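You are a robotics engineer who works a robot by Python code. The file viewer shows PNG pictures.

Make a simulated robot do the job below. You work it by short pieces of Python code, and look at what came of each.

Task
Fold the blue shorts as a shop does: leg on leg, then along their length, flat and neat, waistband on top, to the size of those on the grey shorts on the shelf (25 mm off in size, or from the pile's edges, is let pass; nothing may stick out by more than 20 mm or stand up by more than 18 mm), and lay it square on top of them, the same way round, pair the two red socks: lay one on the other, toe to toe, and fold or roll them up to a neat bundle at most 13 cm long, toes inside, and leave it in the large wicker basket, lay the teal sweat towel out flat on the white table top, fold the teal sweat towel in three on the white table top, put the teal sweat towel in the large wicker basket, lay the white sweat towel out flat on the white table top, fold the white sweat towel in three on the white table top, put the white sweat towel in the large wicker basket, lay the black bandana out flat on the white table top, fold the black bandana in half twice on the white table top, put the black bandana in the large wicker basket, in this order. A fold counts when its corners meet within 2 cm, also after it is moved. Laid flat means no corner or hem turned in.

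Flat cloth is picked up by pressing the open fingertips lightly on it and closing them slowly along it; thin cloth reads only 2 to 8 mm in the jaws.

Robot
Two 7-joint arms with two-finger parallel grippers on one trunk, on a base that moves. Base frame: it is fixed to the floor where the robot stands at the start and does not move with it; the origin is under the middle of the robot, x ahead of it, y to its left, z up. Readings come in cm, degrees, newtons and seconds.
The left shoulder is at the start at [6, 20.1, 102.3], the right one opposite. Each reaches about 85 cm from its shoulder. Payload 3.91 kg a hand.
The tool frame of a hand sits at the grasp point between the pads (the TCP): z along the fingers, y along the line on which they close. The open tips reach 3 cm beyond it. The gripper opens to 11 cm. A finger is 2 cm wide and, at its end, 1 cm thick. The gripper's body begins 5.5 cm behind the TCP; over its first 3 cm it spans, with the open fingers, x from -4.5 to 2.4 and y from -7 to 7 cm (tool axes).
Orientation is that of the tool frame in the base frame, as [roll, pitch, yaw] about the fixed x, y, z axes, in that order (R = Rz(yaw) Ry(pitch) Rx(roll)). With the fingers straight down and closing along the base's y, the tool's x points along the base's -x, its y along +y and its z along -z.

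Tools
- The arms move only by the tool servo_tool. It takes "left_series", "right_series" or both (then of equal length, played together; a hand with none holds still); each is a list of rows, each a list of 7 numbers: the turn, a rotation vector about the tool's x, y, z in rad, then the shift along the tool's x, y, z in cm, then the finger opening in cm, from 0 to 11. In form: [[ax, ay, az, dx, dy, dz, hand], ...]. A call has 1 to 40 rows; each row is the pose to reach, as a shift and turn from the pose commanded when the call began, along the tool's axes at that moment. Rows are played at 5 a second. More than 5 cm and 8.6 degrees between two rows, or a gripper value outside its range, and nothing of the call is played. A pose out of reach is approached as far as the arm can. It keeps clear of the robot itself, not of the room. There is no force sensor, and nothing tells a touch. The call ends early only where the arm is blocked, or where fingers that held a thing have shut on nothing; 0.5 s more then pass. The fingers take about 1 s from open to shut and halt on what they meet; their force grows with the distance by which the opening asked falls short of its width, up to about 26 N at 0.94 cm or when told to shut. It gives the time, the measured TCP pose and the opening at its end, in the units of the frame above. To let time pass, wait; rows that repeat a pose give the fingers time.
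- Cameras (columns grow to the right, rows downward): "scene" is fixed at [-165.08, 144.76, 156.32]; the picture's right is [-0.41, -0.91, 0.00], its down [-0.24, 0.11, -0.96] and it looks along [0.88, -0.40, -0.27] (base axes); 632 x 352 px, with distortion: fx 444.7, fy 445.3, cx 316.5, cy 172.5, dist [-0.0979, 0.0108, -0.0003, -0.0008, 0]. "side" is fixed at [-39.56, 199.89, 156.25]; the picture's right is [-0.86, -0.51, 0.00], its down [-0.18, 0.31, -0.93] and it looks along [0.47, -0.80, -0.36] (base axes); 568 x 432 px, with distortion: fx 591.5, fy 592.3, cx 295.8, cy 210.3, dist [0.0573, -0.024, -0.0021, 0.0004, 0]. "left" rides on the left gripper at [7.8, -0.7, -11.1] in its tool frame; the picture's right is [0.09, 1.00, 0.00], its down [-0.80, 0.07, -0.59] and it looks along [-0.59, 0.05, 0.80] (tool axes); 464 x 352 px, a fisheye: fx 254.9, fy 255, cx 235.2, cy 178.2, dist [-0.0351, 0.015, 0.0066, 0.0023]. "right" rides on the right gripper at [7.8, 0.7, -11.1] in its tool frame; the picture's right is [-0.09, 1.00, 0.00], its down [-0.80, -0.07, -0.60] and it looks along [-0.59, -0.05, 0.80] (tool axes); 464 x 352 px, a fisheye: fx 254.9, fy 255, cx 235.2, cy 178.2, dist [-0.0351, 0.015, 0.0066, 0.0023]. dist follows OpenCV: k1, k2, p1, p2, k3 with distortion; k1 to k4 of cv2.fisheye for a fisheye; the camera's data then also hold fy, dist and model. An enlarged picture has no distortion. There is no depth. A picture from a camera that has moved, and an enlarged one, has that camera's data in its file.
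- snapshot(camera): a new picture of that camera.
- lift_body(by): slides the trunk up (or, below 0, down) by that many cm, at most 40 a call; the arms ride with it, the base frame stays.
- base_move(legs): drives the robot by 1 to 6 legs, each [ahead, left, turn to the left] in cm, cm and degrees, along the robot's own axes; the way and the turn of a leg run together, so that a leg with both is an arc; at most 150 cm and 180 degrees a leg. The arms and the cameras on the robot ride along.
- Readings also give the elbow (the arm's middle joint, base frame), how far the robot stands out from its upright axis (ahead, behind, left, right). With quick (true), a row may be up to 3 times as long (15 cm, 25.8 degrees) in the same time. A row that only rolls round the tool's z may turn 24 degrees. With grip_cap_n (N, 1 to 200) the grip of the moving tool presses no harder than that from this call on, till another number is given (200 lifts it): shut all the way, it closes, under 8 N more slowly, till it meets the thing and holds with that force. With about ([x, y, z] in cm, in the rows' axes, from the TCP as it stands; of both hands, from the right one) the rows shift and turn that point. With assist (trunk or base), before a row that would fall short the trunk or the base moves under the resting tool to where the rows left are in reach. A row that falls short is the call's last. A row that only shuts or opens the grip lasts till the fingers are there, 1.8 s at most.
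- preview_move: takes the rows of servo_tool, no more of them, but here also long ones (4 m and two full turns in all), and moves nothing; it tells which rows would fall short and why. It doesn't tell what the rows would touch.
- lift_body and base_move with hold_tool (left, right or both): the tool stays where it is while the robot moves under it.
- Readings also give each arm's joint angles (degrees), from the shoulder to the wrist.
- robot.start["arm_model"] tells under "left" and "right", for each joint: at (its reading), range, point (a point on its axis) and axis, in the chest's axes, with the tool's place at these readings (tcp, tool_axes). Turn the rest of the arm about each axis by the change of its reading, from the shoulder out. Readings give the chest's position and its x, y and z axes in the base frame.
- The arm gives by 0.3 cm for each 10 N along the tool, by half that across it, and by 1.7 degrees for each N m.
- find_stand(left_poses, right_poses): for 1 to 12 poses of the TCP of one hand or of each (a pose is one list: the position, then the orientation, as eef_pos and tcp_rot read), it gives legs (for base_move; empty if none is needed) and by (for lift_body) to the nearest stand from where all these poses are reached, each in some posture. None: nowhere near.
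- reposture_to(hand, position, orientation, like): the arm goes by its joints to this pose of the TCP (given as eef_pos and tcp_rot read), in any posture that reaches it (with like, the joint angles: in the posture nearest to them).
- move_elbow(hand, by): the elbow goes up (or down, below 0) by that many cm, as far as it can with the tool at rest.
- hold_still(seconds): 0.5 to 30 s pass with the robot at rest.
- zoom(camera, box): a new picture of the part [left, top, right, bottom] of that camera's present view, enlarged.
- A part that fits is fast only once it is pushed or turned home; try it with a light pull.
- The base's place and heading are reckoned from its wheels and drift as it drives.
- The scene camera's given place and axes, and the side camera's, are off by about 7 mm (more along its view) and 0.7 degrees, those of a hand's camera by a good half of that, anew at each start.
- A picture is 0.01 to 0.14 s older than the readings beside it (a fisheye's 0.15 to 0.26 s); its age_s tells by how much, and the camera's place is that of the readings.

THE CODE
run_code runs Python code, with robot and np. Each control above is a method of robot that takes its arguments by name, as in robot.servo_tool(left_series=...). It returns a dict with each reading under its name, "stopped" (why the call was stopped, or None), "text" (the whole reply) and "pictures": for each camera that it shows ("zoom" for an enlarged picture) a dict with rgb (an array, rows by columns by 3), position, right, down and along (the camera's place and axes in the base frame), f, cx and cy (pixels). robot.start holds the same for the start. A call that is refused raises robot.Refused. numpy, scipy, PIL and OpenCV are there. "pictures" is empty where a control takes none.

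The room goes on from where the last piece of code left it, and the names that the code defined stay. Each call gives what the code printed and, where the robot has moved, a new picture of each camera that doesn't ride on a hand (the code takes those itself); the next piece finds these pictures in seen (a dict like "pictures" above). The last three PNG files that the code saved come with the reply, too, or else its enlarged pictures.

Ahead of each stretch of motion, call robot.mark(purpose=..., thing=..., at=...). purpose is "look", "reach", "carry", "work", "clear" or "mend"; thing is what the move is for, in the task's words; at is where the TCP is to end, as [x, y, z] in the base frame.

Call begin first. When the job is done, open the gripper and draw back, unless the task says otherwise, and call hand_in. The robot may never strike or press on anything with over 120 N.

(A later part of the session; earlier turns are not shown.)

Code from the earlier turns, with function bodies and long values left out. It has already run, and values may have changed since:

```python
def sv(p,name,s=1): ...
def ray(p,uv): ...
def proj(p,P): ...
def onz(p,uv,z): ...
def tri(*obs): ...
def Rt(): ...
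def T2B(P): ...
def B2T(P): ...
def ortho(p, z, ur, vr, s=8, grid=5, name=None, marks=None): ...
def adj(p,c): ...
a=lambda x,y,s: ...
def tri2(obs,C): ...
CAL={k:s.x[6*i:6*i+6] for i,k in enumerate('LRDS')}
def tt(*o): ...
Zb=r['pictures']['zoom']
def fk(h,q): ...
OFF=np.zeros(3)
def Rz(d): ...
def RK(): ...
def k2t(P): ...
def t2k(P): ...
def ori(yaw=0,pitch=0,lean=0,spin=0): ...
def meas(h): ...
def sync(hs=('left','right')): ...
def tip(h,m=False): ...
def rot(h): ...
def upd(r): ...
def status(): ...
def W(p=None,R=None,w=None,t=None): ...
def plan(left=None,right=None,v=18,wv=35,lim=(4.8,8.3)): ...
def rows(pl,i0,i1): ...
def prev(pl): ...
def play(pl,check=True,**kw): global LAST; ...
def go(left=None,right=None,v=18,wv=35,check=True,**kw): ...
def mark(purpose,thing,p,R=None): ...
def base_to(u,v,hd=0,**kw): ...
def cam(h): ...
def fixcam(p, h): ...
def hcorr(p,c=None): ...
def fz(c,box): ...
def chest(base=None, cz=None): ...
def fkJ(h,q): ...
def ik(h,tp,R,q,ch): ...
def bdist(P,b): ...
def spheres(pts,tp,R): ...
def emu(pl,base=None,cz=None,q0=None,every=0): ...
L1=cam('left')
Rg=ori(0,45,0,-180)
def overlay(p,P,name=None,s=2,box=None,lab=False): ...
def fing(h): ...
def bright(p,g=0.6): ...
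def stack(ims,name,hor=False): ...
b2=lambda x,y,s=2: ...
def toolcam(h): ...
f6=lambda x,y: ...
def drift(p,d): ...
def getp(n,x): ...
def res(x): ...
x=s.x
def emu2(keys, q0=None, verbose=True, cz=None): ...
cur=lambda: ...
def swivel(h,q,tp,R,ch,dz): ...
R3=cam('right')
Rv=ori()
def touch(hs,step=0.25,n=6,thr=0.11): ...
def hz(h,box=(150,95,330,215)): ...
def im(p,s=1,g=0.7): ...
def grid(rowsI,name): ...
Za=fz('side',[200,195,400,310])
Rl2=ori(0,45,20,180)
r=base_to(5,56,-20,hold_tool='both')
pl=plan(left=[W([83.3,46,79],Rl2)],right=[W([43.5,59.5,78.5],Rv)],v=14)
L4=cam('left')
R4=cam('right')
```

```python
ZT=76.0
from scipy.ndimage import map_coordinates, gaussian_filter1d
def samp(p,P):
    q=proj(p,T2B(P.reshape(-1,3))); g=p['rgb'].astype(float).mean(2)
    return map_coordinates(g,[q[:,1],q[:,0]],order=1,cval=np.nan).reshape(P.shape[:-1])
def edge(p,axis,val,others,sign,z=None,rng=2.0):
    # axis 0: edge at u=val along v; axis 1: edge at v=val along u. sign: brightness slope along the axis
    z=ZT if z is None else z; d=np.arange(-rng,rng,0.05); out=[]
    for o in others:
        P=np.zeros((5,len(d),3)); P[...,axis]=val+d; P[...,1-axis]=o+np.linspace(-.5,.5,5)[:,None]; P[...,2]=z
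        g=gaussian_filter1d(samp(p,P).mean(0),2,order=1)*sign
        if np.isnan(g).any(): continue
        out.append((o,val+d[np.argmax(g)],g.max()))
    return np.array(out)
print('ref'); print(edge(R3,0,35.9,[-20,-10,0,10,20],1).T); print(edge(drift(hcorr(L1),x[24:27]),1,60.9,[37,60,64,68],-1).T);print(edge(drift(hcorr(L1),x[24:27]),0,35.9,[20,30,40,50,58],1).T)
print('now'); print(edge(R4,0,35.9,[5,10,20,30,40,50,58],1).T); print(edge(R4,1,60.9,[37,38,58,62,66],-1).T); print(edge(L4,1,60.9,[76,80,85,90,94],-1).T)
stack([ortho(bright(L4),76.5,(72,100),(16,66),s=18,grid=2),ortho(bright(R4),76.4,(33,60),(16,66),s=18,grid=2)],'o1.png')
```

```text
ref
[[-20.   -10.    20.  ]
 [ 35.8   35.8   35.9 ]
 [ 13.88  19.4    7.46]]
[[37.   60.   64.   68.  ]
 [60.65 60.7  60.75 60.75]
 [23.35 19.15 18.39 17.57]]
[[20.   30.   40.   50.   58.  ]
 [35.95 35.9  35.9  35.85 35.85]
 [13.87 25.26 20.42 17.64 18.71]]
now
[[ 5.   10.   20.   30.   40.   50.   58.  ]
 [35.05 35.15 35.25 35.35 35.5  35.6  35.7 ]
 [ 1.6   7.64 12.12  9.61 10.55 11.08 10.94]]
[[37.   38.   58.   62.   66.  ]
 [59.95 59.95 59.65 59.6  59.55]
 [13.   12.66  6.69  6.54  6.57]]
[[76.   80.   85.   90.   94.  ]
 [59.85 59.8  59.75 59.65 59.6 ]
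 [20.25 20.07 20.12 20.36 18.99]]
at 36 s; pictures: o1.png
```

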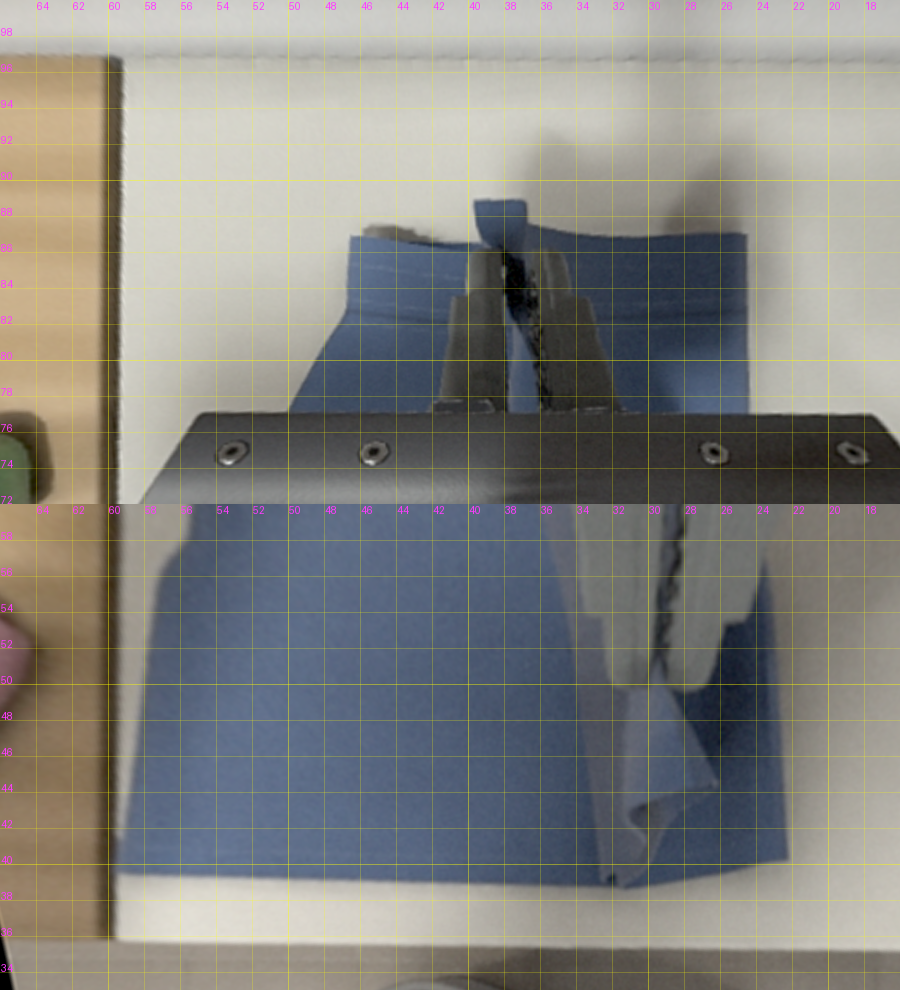

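```python
UF,VL=35.87,60.72
def register(front=(),left=(),apply=True,extra=()):
    A=[];b=[]
    for e in front:
        for v_,u_,g in e:
            if g>4: A.append([1,0,-v_]); b.append(UF-u_)
    for e in left:
        for u_,v_,g in e:
            if g>4: A.append([0,1,u_]); b.append(VL-v_)
    for a_,b_ in extra: A.append(a_); b.append(b_)
    A.append([0,0.02,0]); b.append(0)
    A=np.array(A,float);b=np.array(b); d=np.linalg.lstsq(A,b,rcond=None)[0]
    print('delta',d[:2],np.degrees(d[2]).round(2),'res',(A@d-b).round(2))
    if apply:
        OFF[:2]=(Rz(np.degrees(d[2]))@[OFF[0],OFF[1],0])[:2]+d[:2]; OFF[2]+=np.degrees(d[2])
register([edge(R4,0,35.9,[10,20,30,40,50,58],1)],[edge(R4,1,60.5,[37,38,58,62,66],-1),edge(L4,1,60.5,[76,80,85,90,94],-1)])
status()
pl=plan(left=[W([82.7,43.5,84],ori(0,45,8,180)),W([83.3,46.2,80],Rl2)],right=[W([43.2,46,90],Rv),W([43.6,57,80.5],Rv)],v=14)
emu(pl)
mark('work','blue shorts',[43.6,59,78],Rv)
play(pl); status()
L4=cam('left'); R4=cam('right')
stack([im(L4,1.5),im(R4,1.5)],'o1.png',hor=True)
sv(fz('side',[200,190,410,310]),'o2.png',1.6)
```

```text
delta [0.67 0.55] 0.36 res [-0.12 -0.08 -0.05  0.04  0.08  0.13  0.01  0.02 -0.15 -0.18 -0.2   0.16  0.14  0.12  0.05  0.03  0.01]
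t 35.5 base [ 5.35 56.23] -19.95 chest z 102.3
  left tip [82.48 38.79 86.05] dev [0. 0. 0.] 0.0 w 0.82 elbow [ 47.13  61.19 114.1 ] q [-8.7, 71.5, 14.8, 50.3, -84.2, 47.9, -102.9]
  right tip [43.02 31.25 93.  ] dev [0. 0. 0.] 0.0 w 0.28 elbow [ 16.42  25.37 132.2 ] q [-20.9, 28.6, -0.4, 100.4, -21.6, 60.2, 13.2]
left rows 13 q [   5.   65.   10.   69. -108.   20.  -66.] elbow [ 49.  69. 115.] wrist [67. 52. 96.] err 0.05 {'shelf': 4.1, 'table': 6.2, 'basket': 6.5}
right rows 13 q [-46.  60.   2.  91. -22.  46.  45.] elbow [ 28.  41. 126.] wrist [ 44.  57. 104.] err 0.02 {'table': 12.3}
arm-arm 2.7
t 38.8 base [ 5.36 56.22] -19.95 chest z 102.3
  left tip [83.29 46.27 79.97] dev [-0.01  0.07 -0.03] 0.25 w 0.82 elbow [ 48.76  69.11 114.9 ] q [4.4, 65.0, 9.3, 69.2, -107.6, 19.9, -66.0]
  right tip [43.65 57.06 80.53] dev [0.05 0.06 0.03] 0.18 w 0.28 elbow [ 27.43  41.15 125.8 ] q [-46.5, 59.3, 2.1, 91.8, -21.2, 45.9, 44.7]
at 39 s; pictures: scene, side, o1.png, o2.png
```

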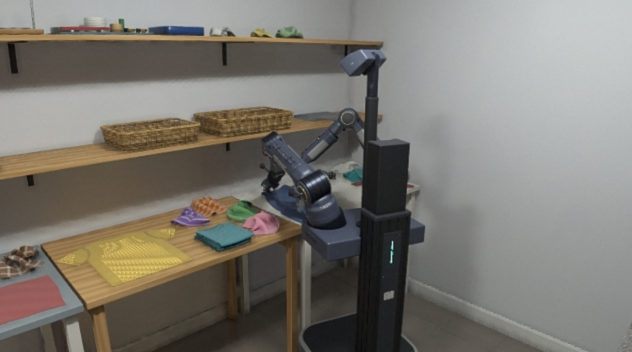

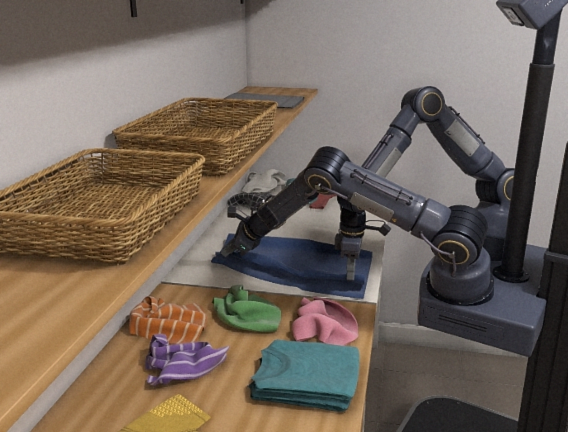

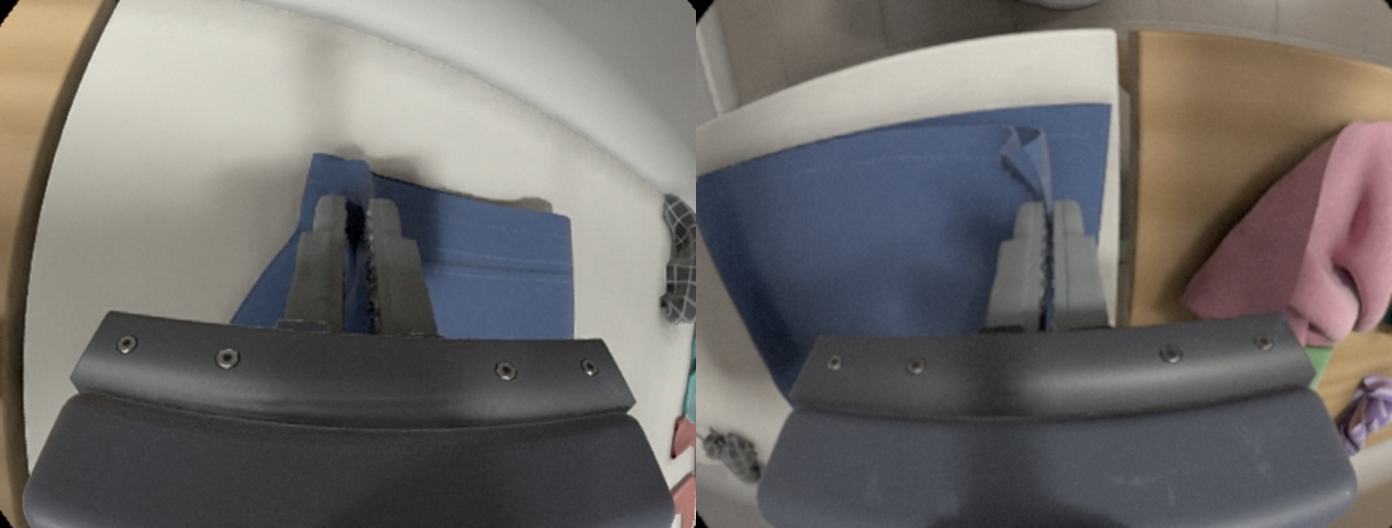

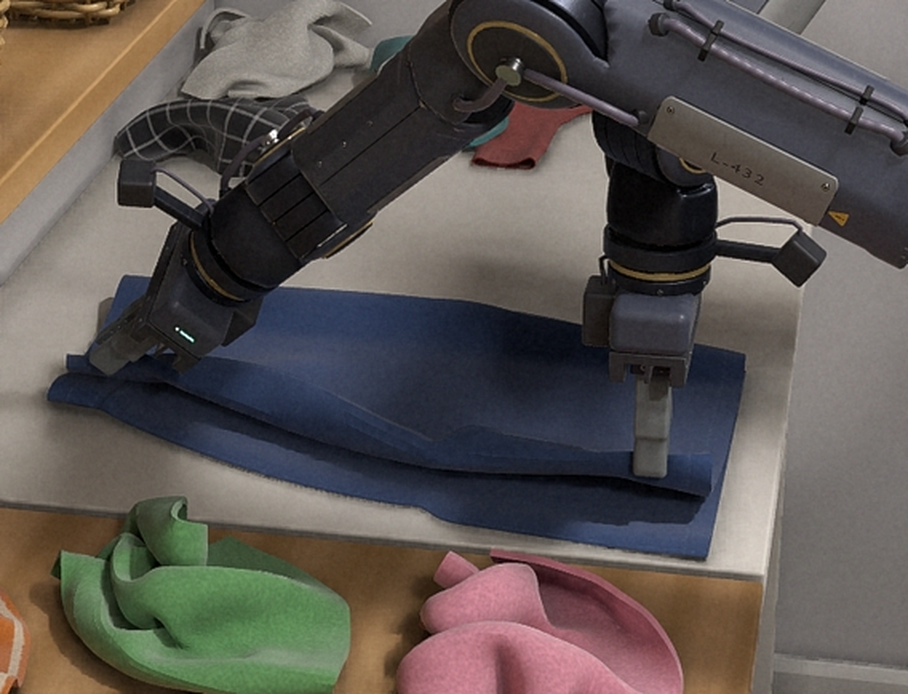

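```python
sv(fz('side',[205,235,385,305]),'o2.png',1.8)
stack([ortho(bright(L4),77.2,(72,94),(20,64),s=20,grid=2),ortho(bright(R4),76.6,(34,56),(20,64),s=20,grid=2)],'o1.png')
for ll,lr in[(40,15),(45,25),(45,35)]:
    pl=plan(left=[W([83.6,46.8,79.3],ori(0,45,ll,180))],right=[W([43.8,59,78.5],ori(0,0,lr))],v=14)
    emu(pl); print(prev(pl))
```

```text
left rows 3 q [  25.   70.   33.   72. -146.   16.  -39.] elbow [ 51.  78. 108.] wrist [67. 57. 92.] err 0.01 {'shelf': 7.0, 'table': 2.9, 'basket': 9.0}
right rows 3 q [-57.  70.  -3.  80. -24.  59.  52.] elbow [ 27.  49. 122.] wrist [ 44.  65. 101.] err 0.0 {'table': 9.1}
arm-arm 1.2
every row is in reach
left rows 6 q [  30.   73.   40.   72. -152.   16.  -37.] elbow [ 50.  80. 106.] wrist [67. 59. 91.] err 0.03 {'shelf': 6.8, 'table': 2.2, 'basket': 8.7}
right rows 6 q [-62.  76.  -5.  73. -25.  69.  54.] elbow [ 27.  52. 120.] wrist [ 44.  69. 100.] err 0.03 {'table': 7.7}
arm-arm -0.9
every row is in reach
left rows 7 q [  30.   73.   40.   72. -152.   16.  -37.] elbow [ 50.  80. 106.] wrist [67. 59. 91.] err 0.04 {'shelf': 6.7, 'table': 2.2, 'basket': 8.6}
right rows 7 q [-65.  82.  -8.  65. -27.  79.  55.] elbow [ 26.  55. 117.] wrist [44. 72. 98.] err 0.04 {'table': 6.0}
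arm-arm -2.9
every row is in reach
at 39 s; pictures: scene, side, o2.png, o1.png
```

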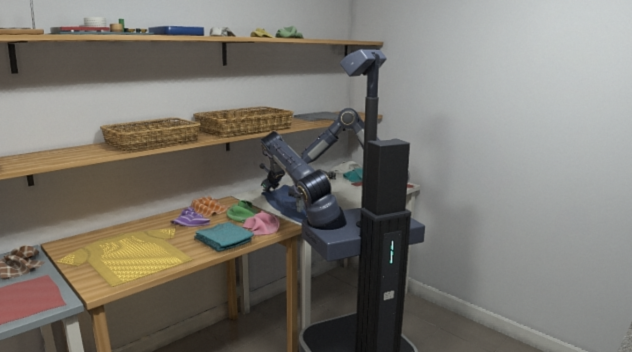

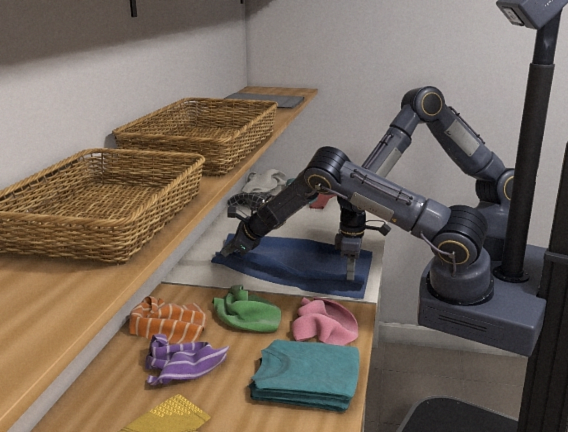

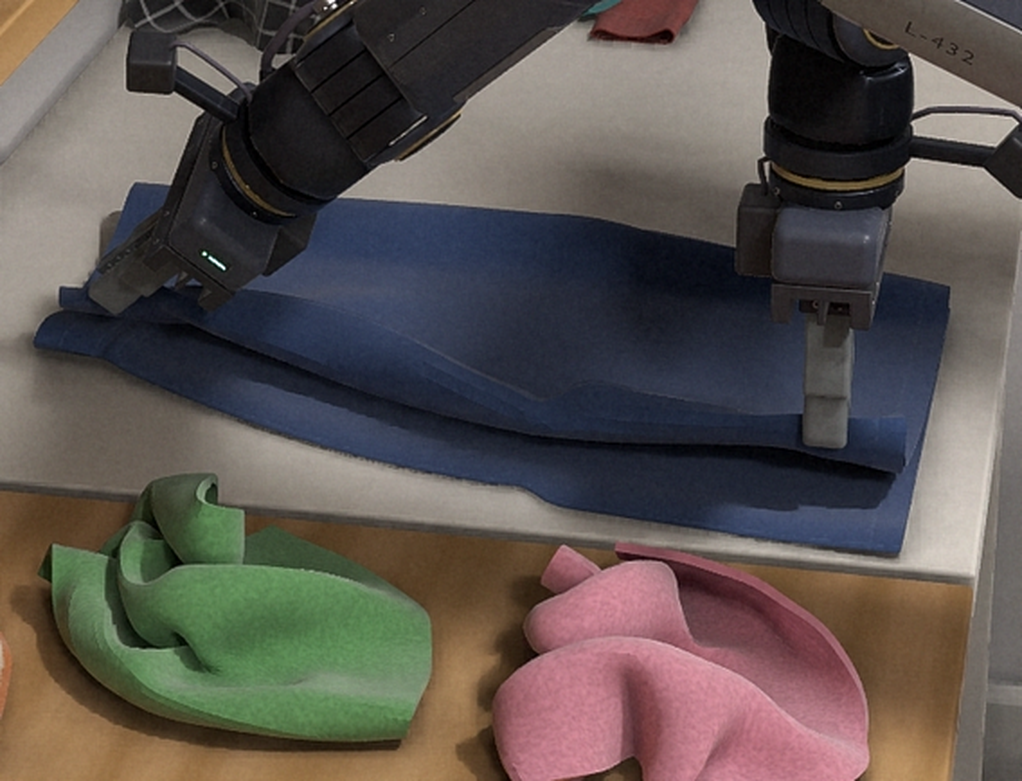

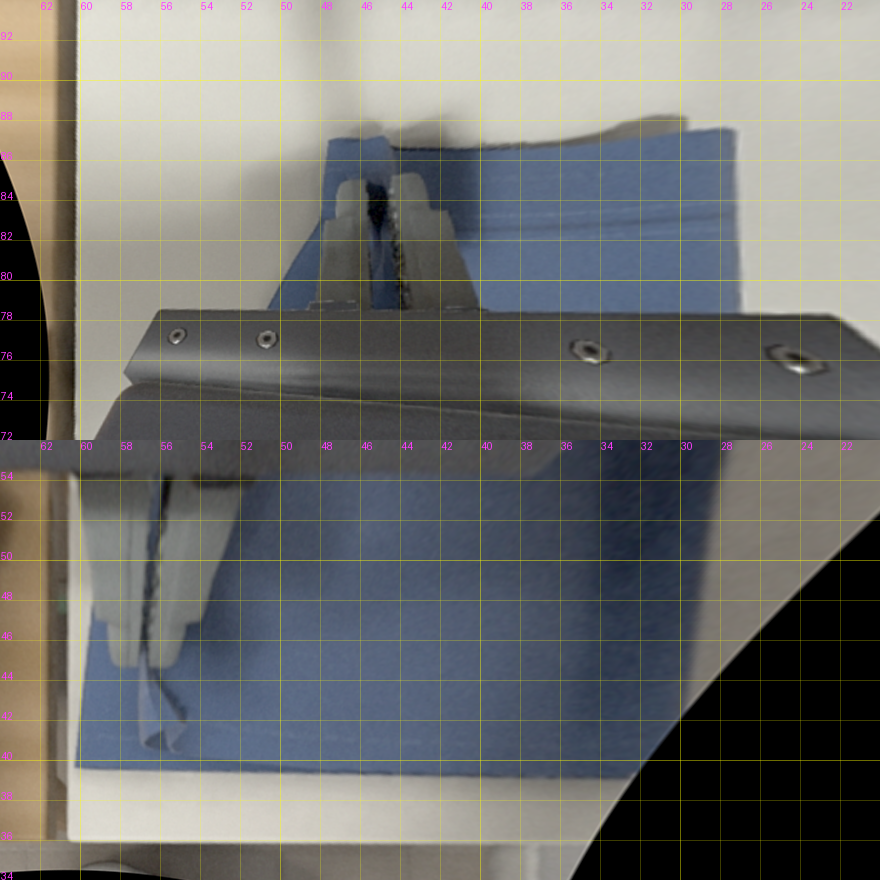

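```python
Rl3=ori(0,45,38,180); Rr3=ori(0,0,15)
mark('work','blue shorts',[43.8,57.8,77.8],Rr3)
pl=plan(left=[W([83.7,46.0,79.0],Rl3),W(t=0.2),W([83.7,47.0,79.4],w=3.2,t=0.8)],right=[W([43.8,57.8,77.8],Rr3),W(t=0.2),W([43.8,58.8,78.0],w=3.5,t=0.8)],v=8,wv=25)
emu(pl); play(pl); status()
sv(fz('side',[205,235,385,305]),'o2.png',1.8)
L4=cam('left'); R4=cam('right')
stack([im(L4,1.5),im(R4,1.5)],'o1.png',hor=True)
```

```text
left rows 11 q [  23.   69.   30.   72. -143.   16.  -41.] elbow [ 50.  78. 109.] wrist [67. 57. 92.] err 0.04 {'shelf': 6.8, 'table': 2.9, 'basket': 8.7}
right rows 11 q [-57.  70.  -3.  80. -24.  58.  52.] elbow [ 28.  49. 122.] wrist [ 44.  65. 101.] err 0.04 {'table': 8.4}
arm-arm 1.4
t 47.5 base [ 5.36 56.22] -19.95 chest z 102.3
  left tip [83.7  47.1  79.38] dev [ 0.    0.1  -0.02] 0.18 w 3.22 elbow [ 50.32  77.7  109.4 ] q [23.1, 69.1, 31.0, 72.3, -142.4, 16.4, -41.3]
  right tip [43.87 58.94 78.02] dev [0.07 0.14 0.02] 0.23 w 3.56 elbow [ 27.35  49.06 122.1 ] q [-57.1, 70.5, -3.3, 79.8, -23.7, 58.4, 52.2]
at 48 s; pictures: scene, side, o2.png, o1.png
```

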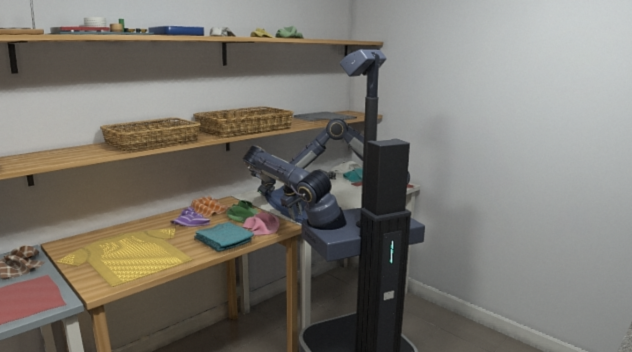

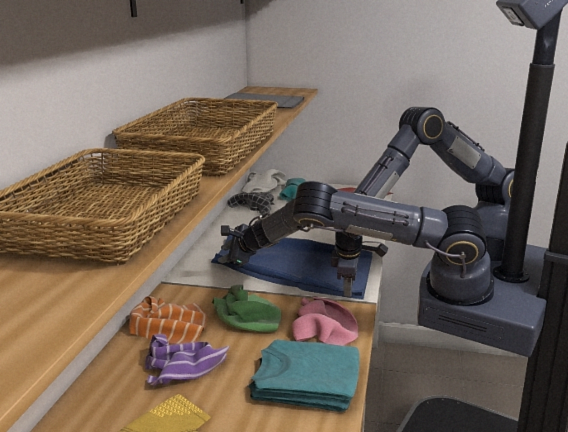

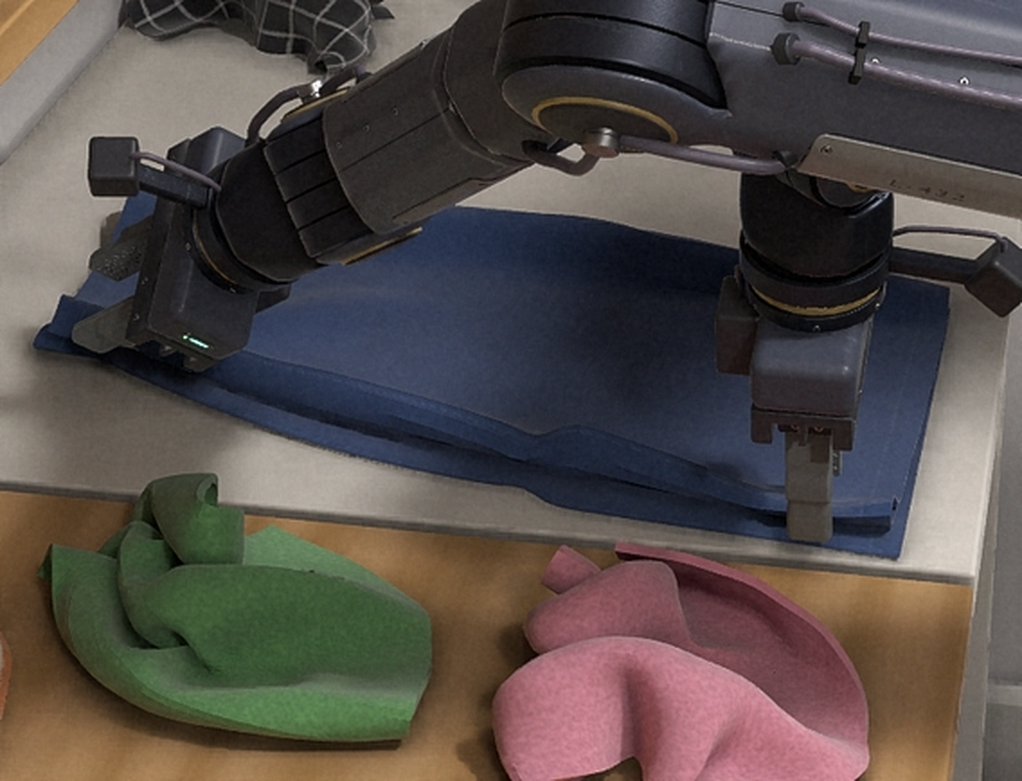

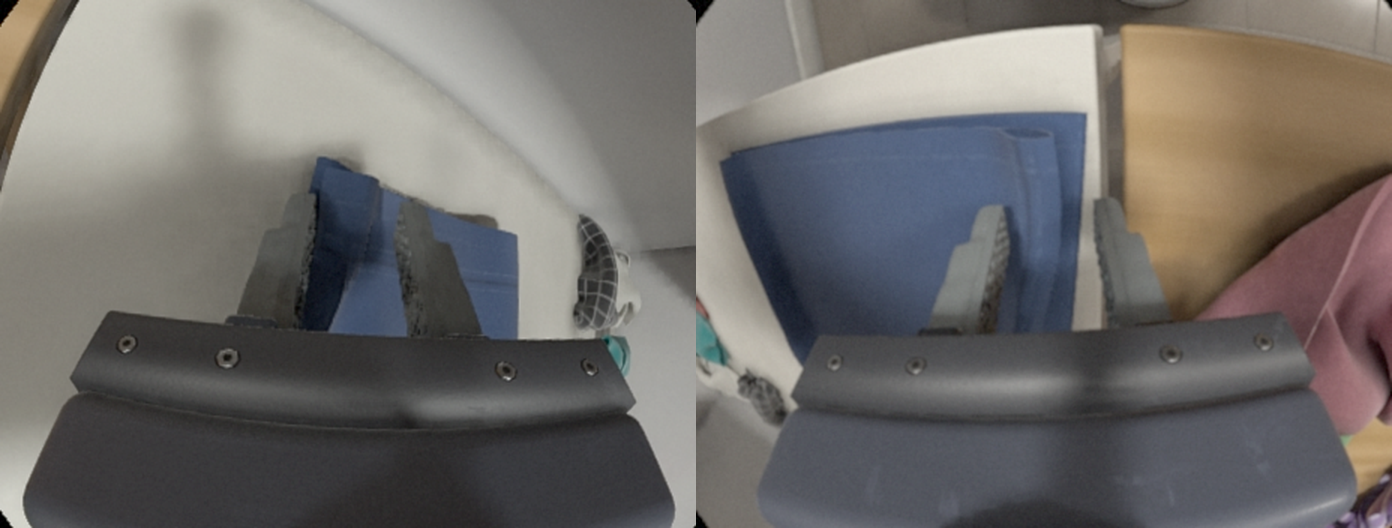

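```python
grid([[im(hz('left',(170,80,310,220)),1.1),im(hz('right',(160,60,320,220)),1.1)]],'o1.png')
A=im(fz('side',[205,240,300,295]),1.5,0.6); B=im(fz('side',[285,250,380,305]),1.5,0.6)
grid([[A]],'o2.png'); grid([[B]],'o3.png')
```

```text
at 48 s; pictures: o1.png, o2.png, o3.png
```

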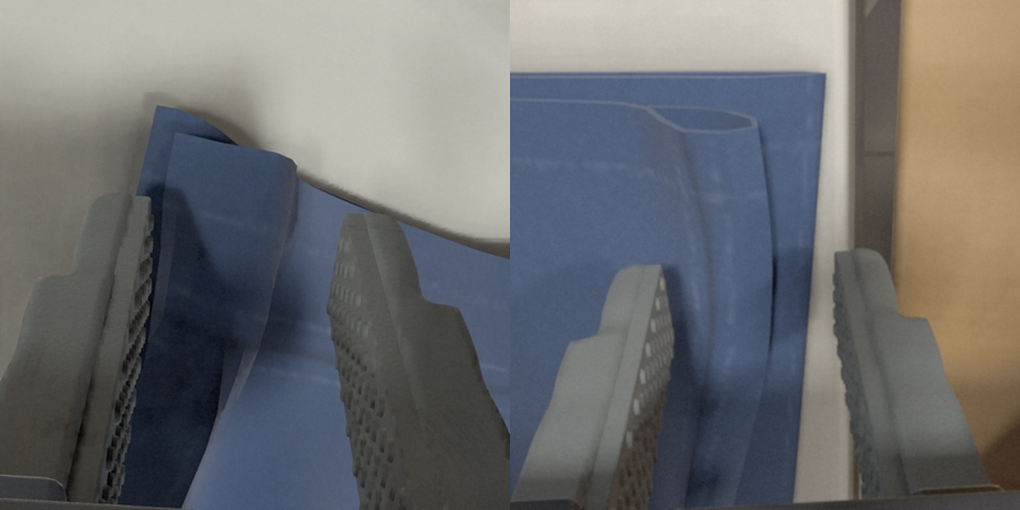

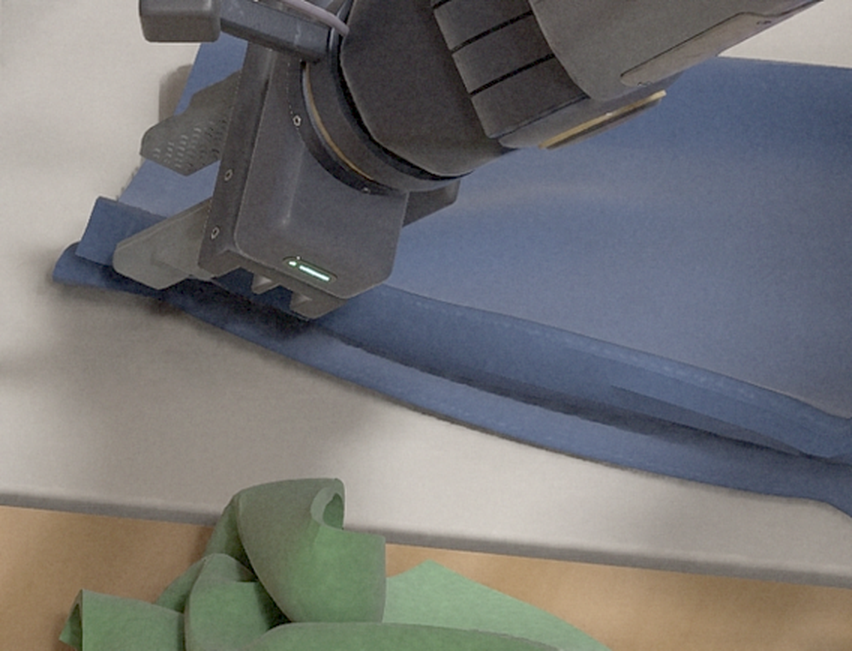

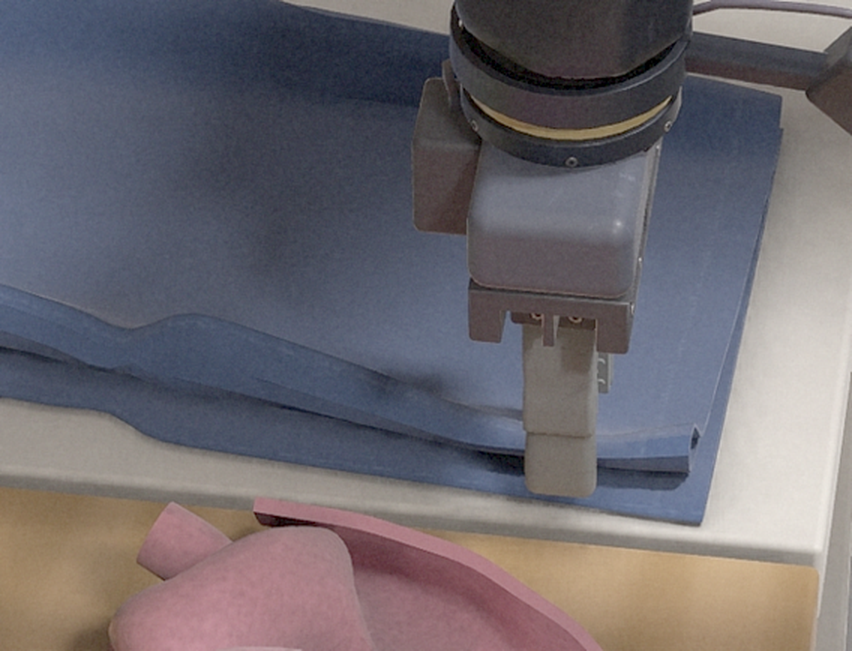

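```python
pl=plan(left=[W([83,49,83],ori(0,45,30,180)),W([76,51,86],ori(0,45,10,180),2),W([68,51,86],ori(0,45,0,180),2)],right=[W([44,57,83],ori(0,0,5)),W([45,43,89],Rv,4),W([46,30,92],Rv,4)],v=20)
emu(pl)
mark('clear','blue shorts',[68,51,86],Rg)
play(pl); status()
L5=cam('left'); R5=cam('right')
sv(fz('side',[205,225,385,305]),'o2.png',1.8)
stack([ortho(bright(L5),77,(58,92),(20,66),s=14,grid=2),ortho(bright(R5),77,(34,68),(20,66),s=14,grid=2)],'o1.png')
```

```text
left rows 11 q [ -13.   45.   -0.  104. -106.   38.  -61.] elbow [ 41.  68. 127.] wrist [ 51.  51. 103.] err 0.02 {'shelf': 5.1, 'table': 4.6, 'basket': 7.1}
right rows 11 q [-19.  33.  -1.  94. -21.  60.  10.] elbow [ 19.  25. 131.] wrist [ 46.  30. 115.] err 0.03 {'table': 10.2}
arm-arm 2.1
t 50.7 base [ 5.36 56.22] -19.95 chest z 102.3
  left tip [68.01 51.02 86.04] dev [0.01 0.02 0.04] 0.14 w 2.11 elbow [ 40.63  68.15 126.7 ] q [-12.4, 44.7, 0.1, 104.2, -105.8, 38.8, -61.1]
  right tip [45.96 30.05 92.04] dev [-0.04  0.05  0.04] 0.11 w 3.96 elbow [ 19.02  25.49 131.  ] q [-19.9, 33.3, -1.9, 94.4, -20.7, 60.5, 9.8]
at 51 s; pictures: scene, side, o2.png, o1.png
```

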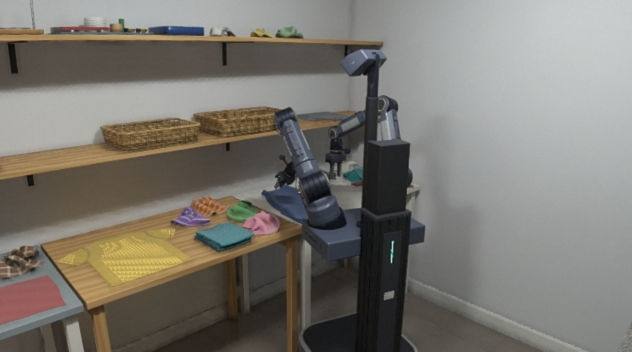

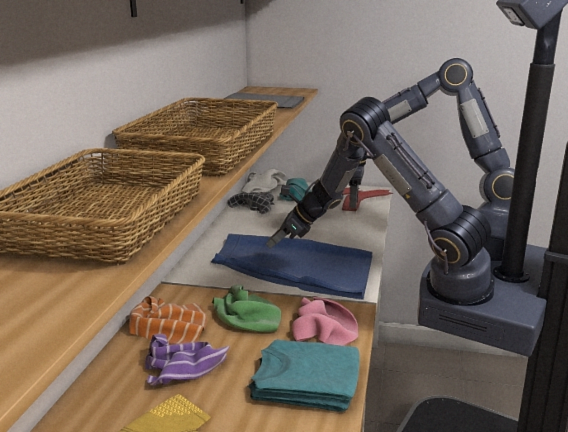

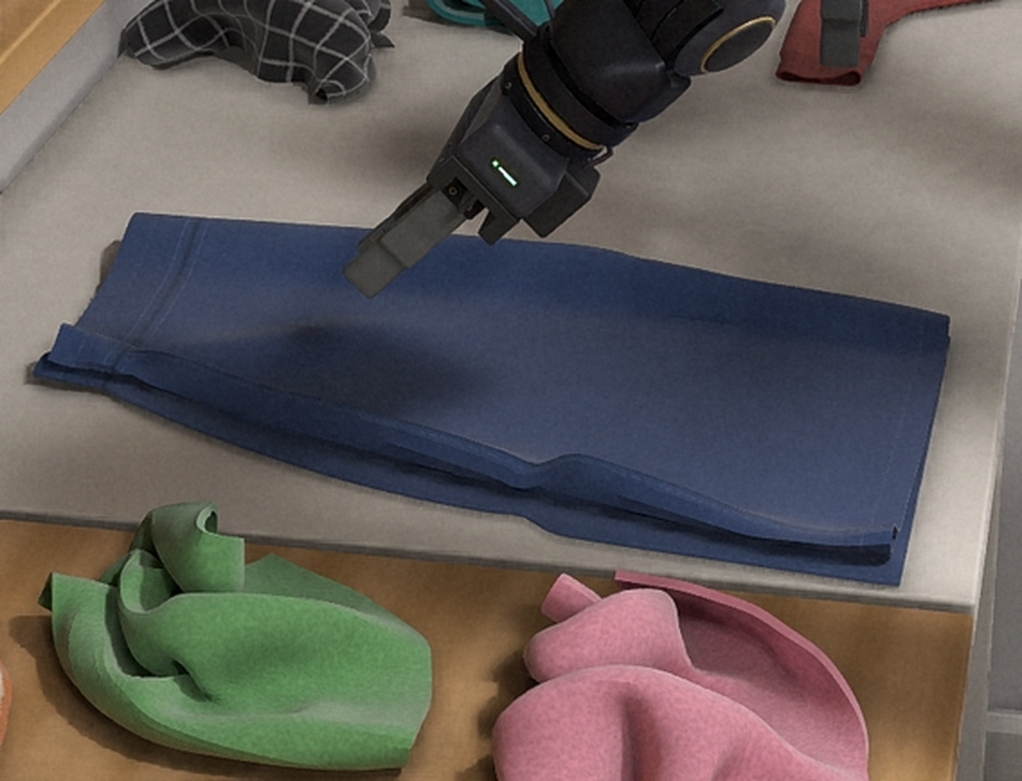

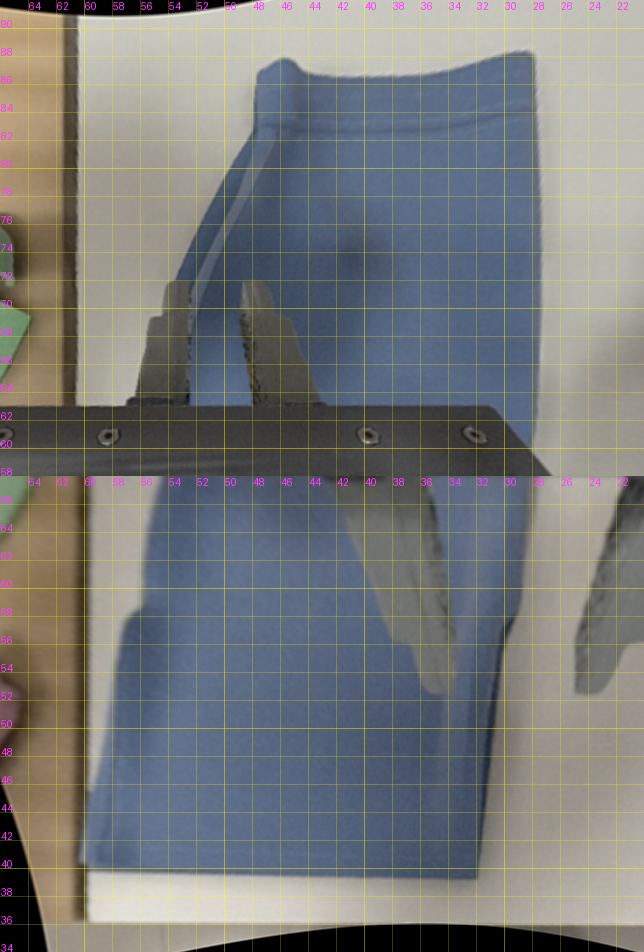

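```python
Zs=fz('side',[205,225,385,305])
def t3(*o):
    X,e=tri(*o); return B2T(X),e
def px(p,P): return proj(p,T2B(P))[0]
print('step top',t3((Zs,b2(572,455,1.8)),(R5,px(R5,[57.5,57.0,77]))))
print('waist top',t3((Zs,b2(62,324,1.8)),(L5,px(L5,[87.8,45.7,77]))))
print('waist fold top',t3((Zs,b2(133,213,1.8)),(L5,px(L5,[88.3,28.8,77]))))
print('hem inner',t3((Zs,b2(949,317,1.8)),(R5,px(R5,[39.5,32.2,77]))))
for z in(77.5,78.5,79.5): print(z,B2T(onz(Zs,np.array([b2(*p,1.8) for p in[(150,352),(250,378),(400,416),(530,464),(572,455),(700,485),(800,522),(890,527)]]),z))[:,:2].T)
print('roll edge',B2T(onz(Zs,np.array([b2(*p,1.8) for p in[(150,380),(250,415),(400,455),(530,489),(600,503),(700,532),(800,552),(888,560)]]),77.2))[:,:2].T)
print('lower edge',B2T(onz(Zs,np.array([b2(*p,1.8) for p in[(150,411),(250,450),(400,495),(530,517),(600,543),(700,558),(800,572),(900,583)]]),76.2))[:,:2].T)
```

```text
step top (array([56.36, 55.26, 79.  ]), [0.16, 0.16])
waist top (array([85.67, 46.24, 79.3 ]), [0.13, 0.13])
waist fold top (array([86.51, 30.53, 78.97]), [0.17, 0.17])
hem inner (array([39.49, 32.18, 77.48]), [0.01, 0.01])
77.5 [[81.36 75.26 66.49 58.92 57.02 50.23 44.94 40.6 ]
 [44.86 46.89 49.69 53.62 52.26 54.2  57.04 56.7 ]]
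78.5 [[80.72 74.7  66.05 58.57 56.69 49.99 44.76 40.48]
 [46.85 48.85 51.61 55.5  54.15 56.07 58.87 58.54]]
79.5 [[80.09 74.14 65.6  58.22 56.36 49.75 44.59 40.36]
 [48.83 50.81 53.54 57.37 56.04 57.93 60.7  60.37]]
roll edge [[80.56 74.29 65.67 58.53 54.88 49.63 44.66 40.45]
 [47.54 50.49 53.36 55.67 56.44 58.41 59.45 59.42]]
lower edge [[80.13 73.8  65.15 58.33 54.5  49.5  44.61 39.81]
 [49.14 52.42 55.69 56.7  58.63 59.17 59.6  59.74]]
at 51 s; pictures: 098_zoom.png
```

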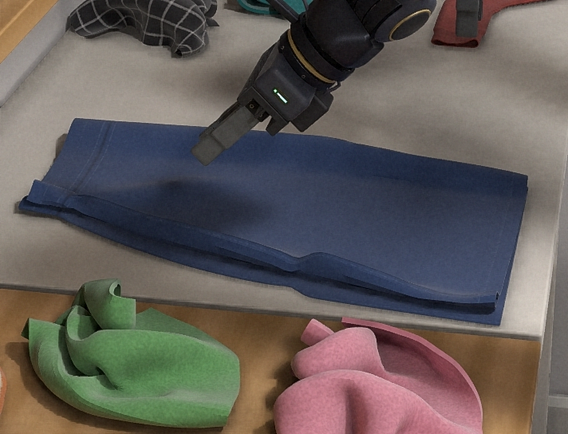

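```python
Rs=ori(0,45,15,180)
pl=plan(left=[W([65,48.5,81],Rs,0),W([64,49,78.0],Rs,t=0.5),W([64.5,52,78.0],t=0.5),W([65.5,57,78.0],t=0.9),W([65,58,84],t=0.6)],v=14)
emu(pl)
mark('work','blue shorts',[65.5,57,78],Rs)
play(pl); status()
L5=cam('left'); R5=cam('right')
sv(fz('side',[205,225,385,305]),'o2.png',1.8)
stack([ortho(bright(L5),77,(58,92),(20,66),s=14,grid=2),ortho(bright(R5),77,(34,68),(20,66),s=14,grid=2)],'o1.png')
```

```text
left rows 17 q [   6.   37.    4.  120. -147.   33.  -23.] elbow [ 41.  76. 127.] wrist [ 48.  62. 100.] err 0.04 {'shelf': 10.0, 'table': 4.8, 'basket': 12.8}
t 54.5 base [ 5.36 56.22] -19.95 chest z 102.3
  left tip [64.97 58.05 84.01] dev [-0.03  0.05  0.01] 0.25 w 0.0 elbow [ 40.54  76.6  126.9 ] q [6.4, 37.1, 4.9, 120.4, -146.6, 32.7, -23.6]
  right tip [45.98 30.09 92.05] dev [-0.02  0.09  0.05] 0.11 w 3.96 elbow [ 19.02  25.49 131.  ] q [-19.9, 33.4, -1.9, 94.3, -20.7, 60.5, 9.8]
at 55 s; pictures: scene, side, o2.png, o1.png
```

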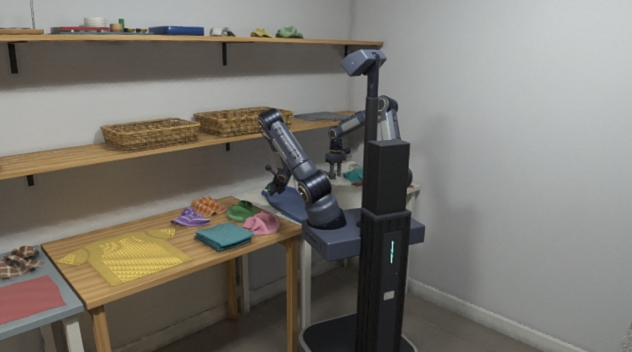

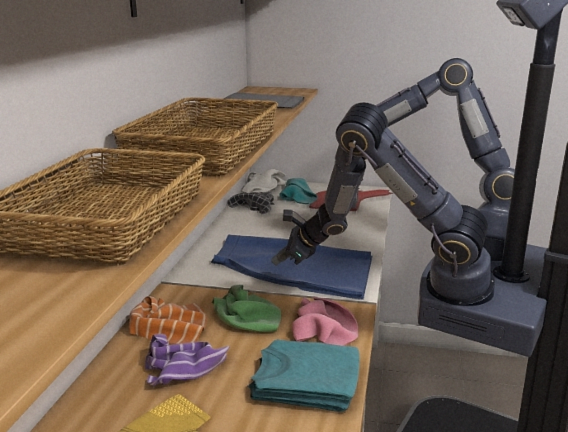

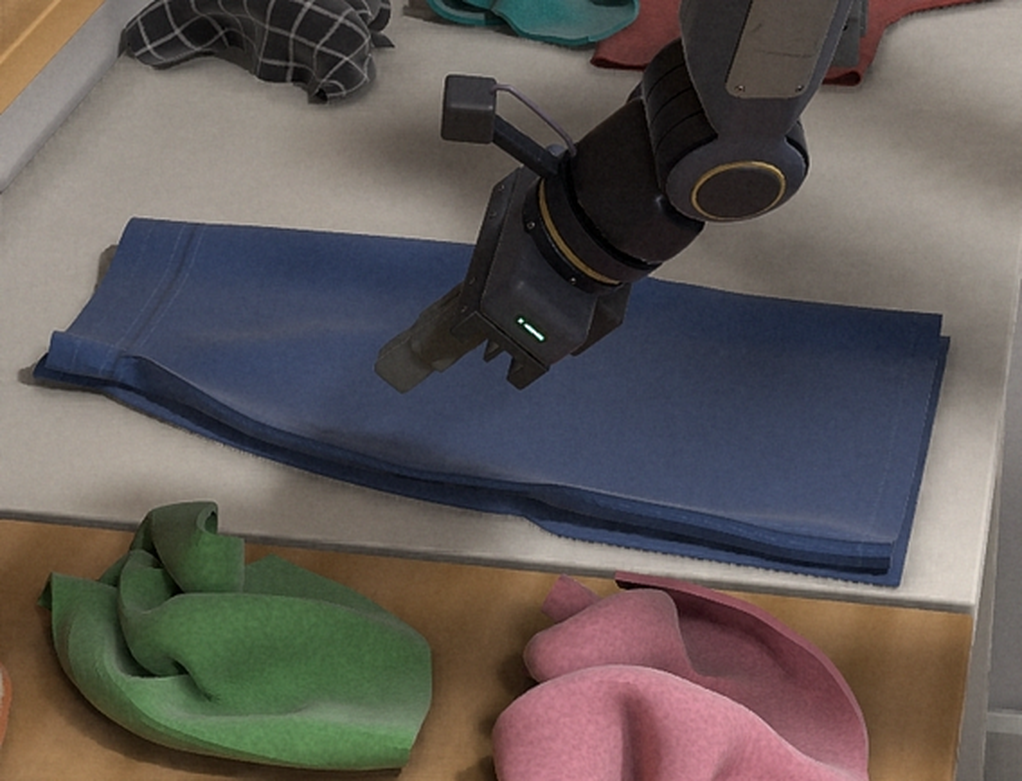

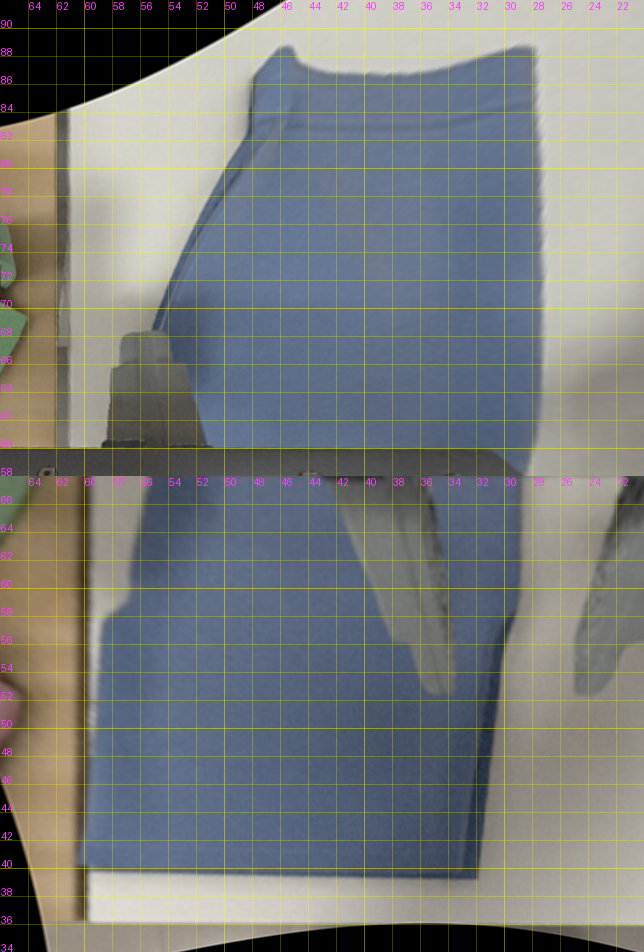

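```python
pl=plan(left=[W([76,48,84],ori(0,45,10,180)),W([84.3,42.5,81],Rs),W([84.5,42.5,78.3],Rs,t=0.5),W([84.5,45,78.3],t=0.5),W([84.5,49.5,78.3],t=0.8),W([80,51,84],ori(0,45,5,180),t=0.6)],v=16)
emu(pl)
mark('work','blue shorts',[84.5,49.5,78.3],Rs)
play(pl); status()
L5=cam('left')
sv(fz('side',[205,225,385,305]),'o2.png',1.8)
ortho(bright(L5),77,(68,94),(20,66),s=20,grid=2,name='o1.png')
Zbb=adj(Zb,CAL['S'])
print(B2T(onz(Zbb,np.array([b2(225,622,1.8),b2(238,630,1.8),b2(256,624,1.8)]),0)))
for uv in[(222,230),(241,230),(260,230)]:
    d=B2T(ray(Zbb,b2(*uv,1.8)))[0]; o=B2T(Zbb['position']); print(o+d*(37-o[0])/d[0], o+d*(60-o[1])/d[1])
```

```text
left rows 22 q [-12.  56. -15.  79. -87.  18. -79.] elbow [ 44.  64. 122.] wrist [ 63.  52. 101.] err 0.05 {'shelf': 5.7, 'table': 5.1, 'basket': 7.6}
t 59.3 base [ 5.36 56.22] -19.95 chest z 102.26
  left tip [79.93 51.02 84.  ] dev [-0.07  0.02 -0.  ] 0.26 w 0.0 elbow [ 43.89  64.83 122.  ] q [-11.2, 55.7, -13.1, 80.2, -89.2, 19.5, -77.1]
  right tip [46.   30.1  92.03] dev [0.   0.1  0.03] 0.11 w 3.96 elbow [ 19.02  25.49 131.  ] q [-20.0, 33.3, -1.9, 94.3, -20.7, 60.6, 9.9]
[[42.16 57.79  0.  ]
 [39.36 57.6   0.  ]
 [38.43 54.59  0.  ]]
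[37.   62.95 70.21] [40.24 60.   68.27]
[37.   59.29 69.1 ] [36.24 60.   69.56]
[37.   55.54 67.95] [32.36 60.   70.81]
at 59 s; pictures: scene, side, o2.png, o1.png
```

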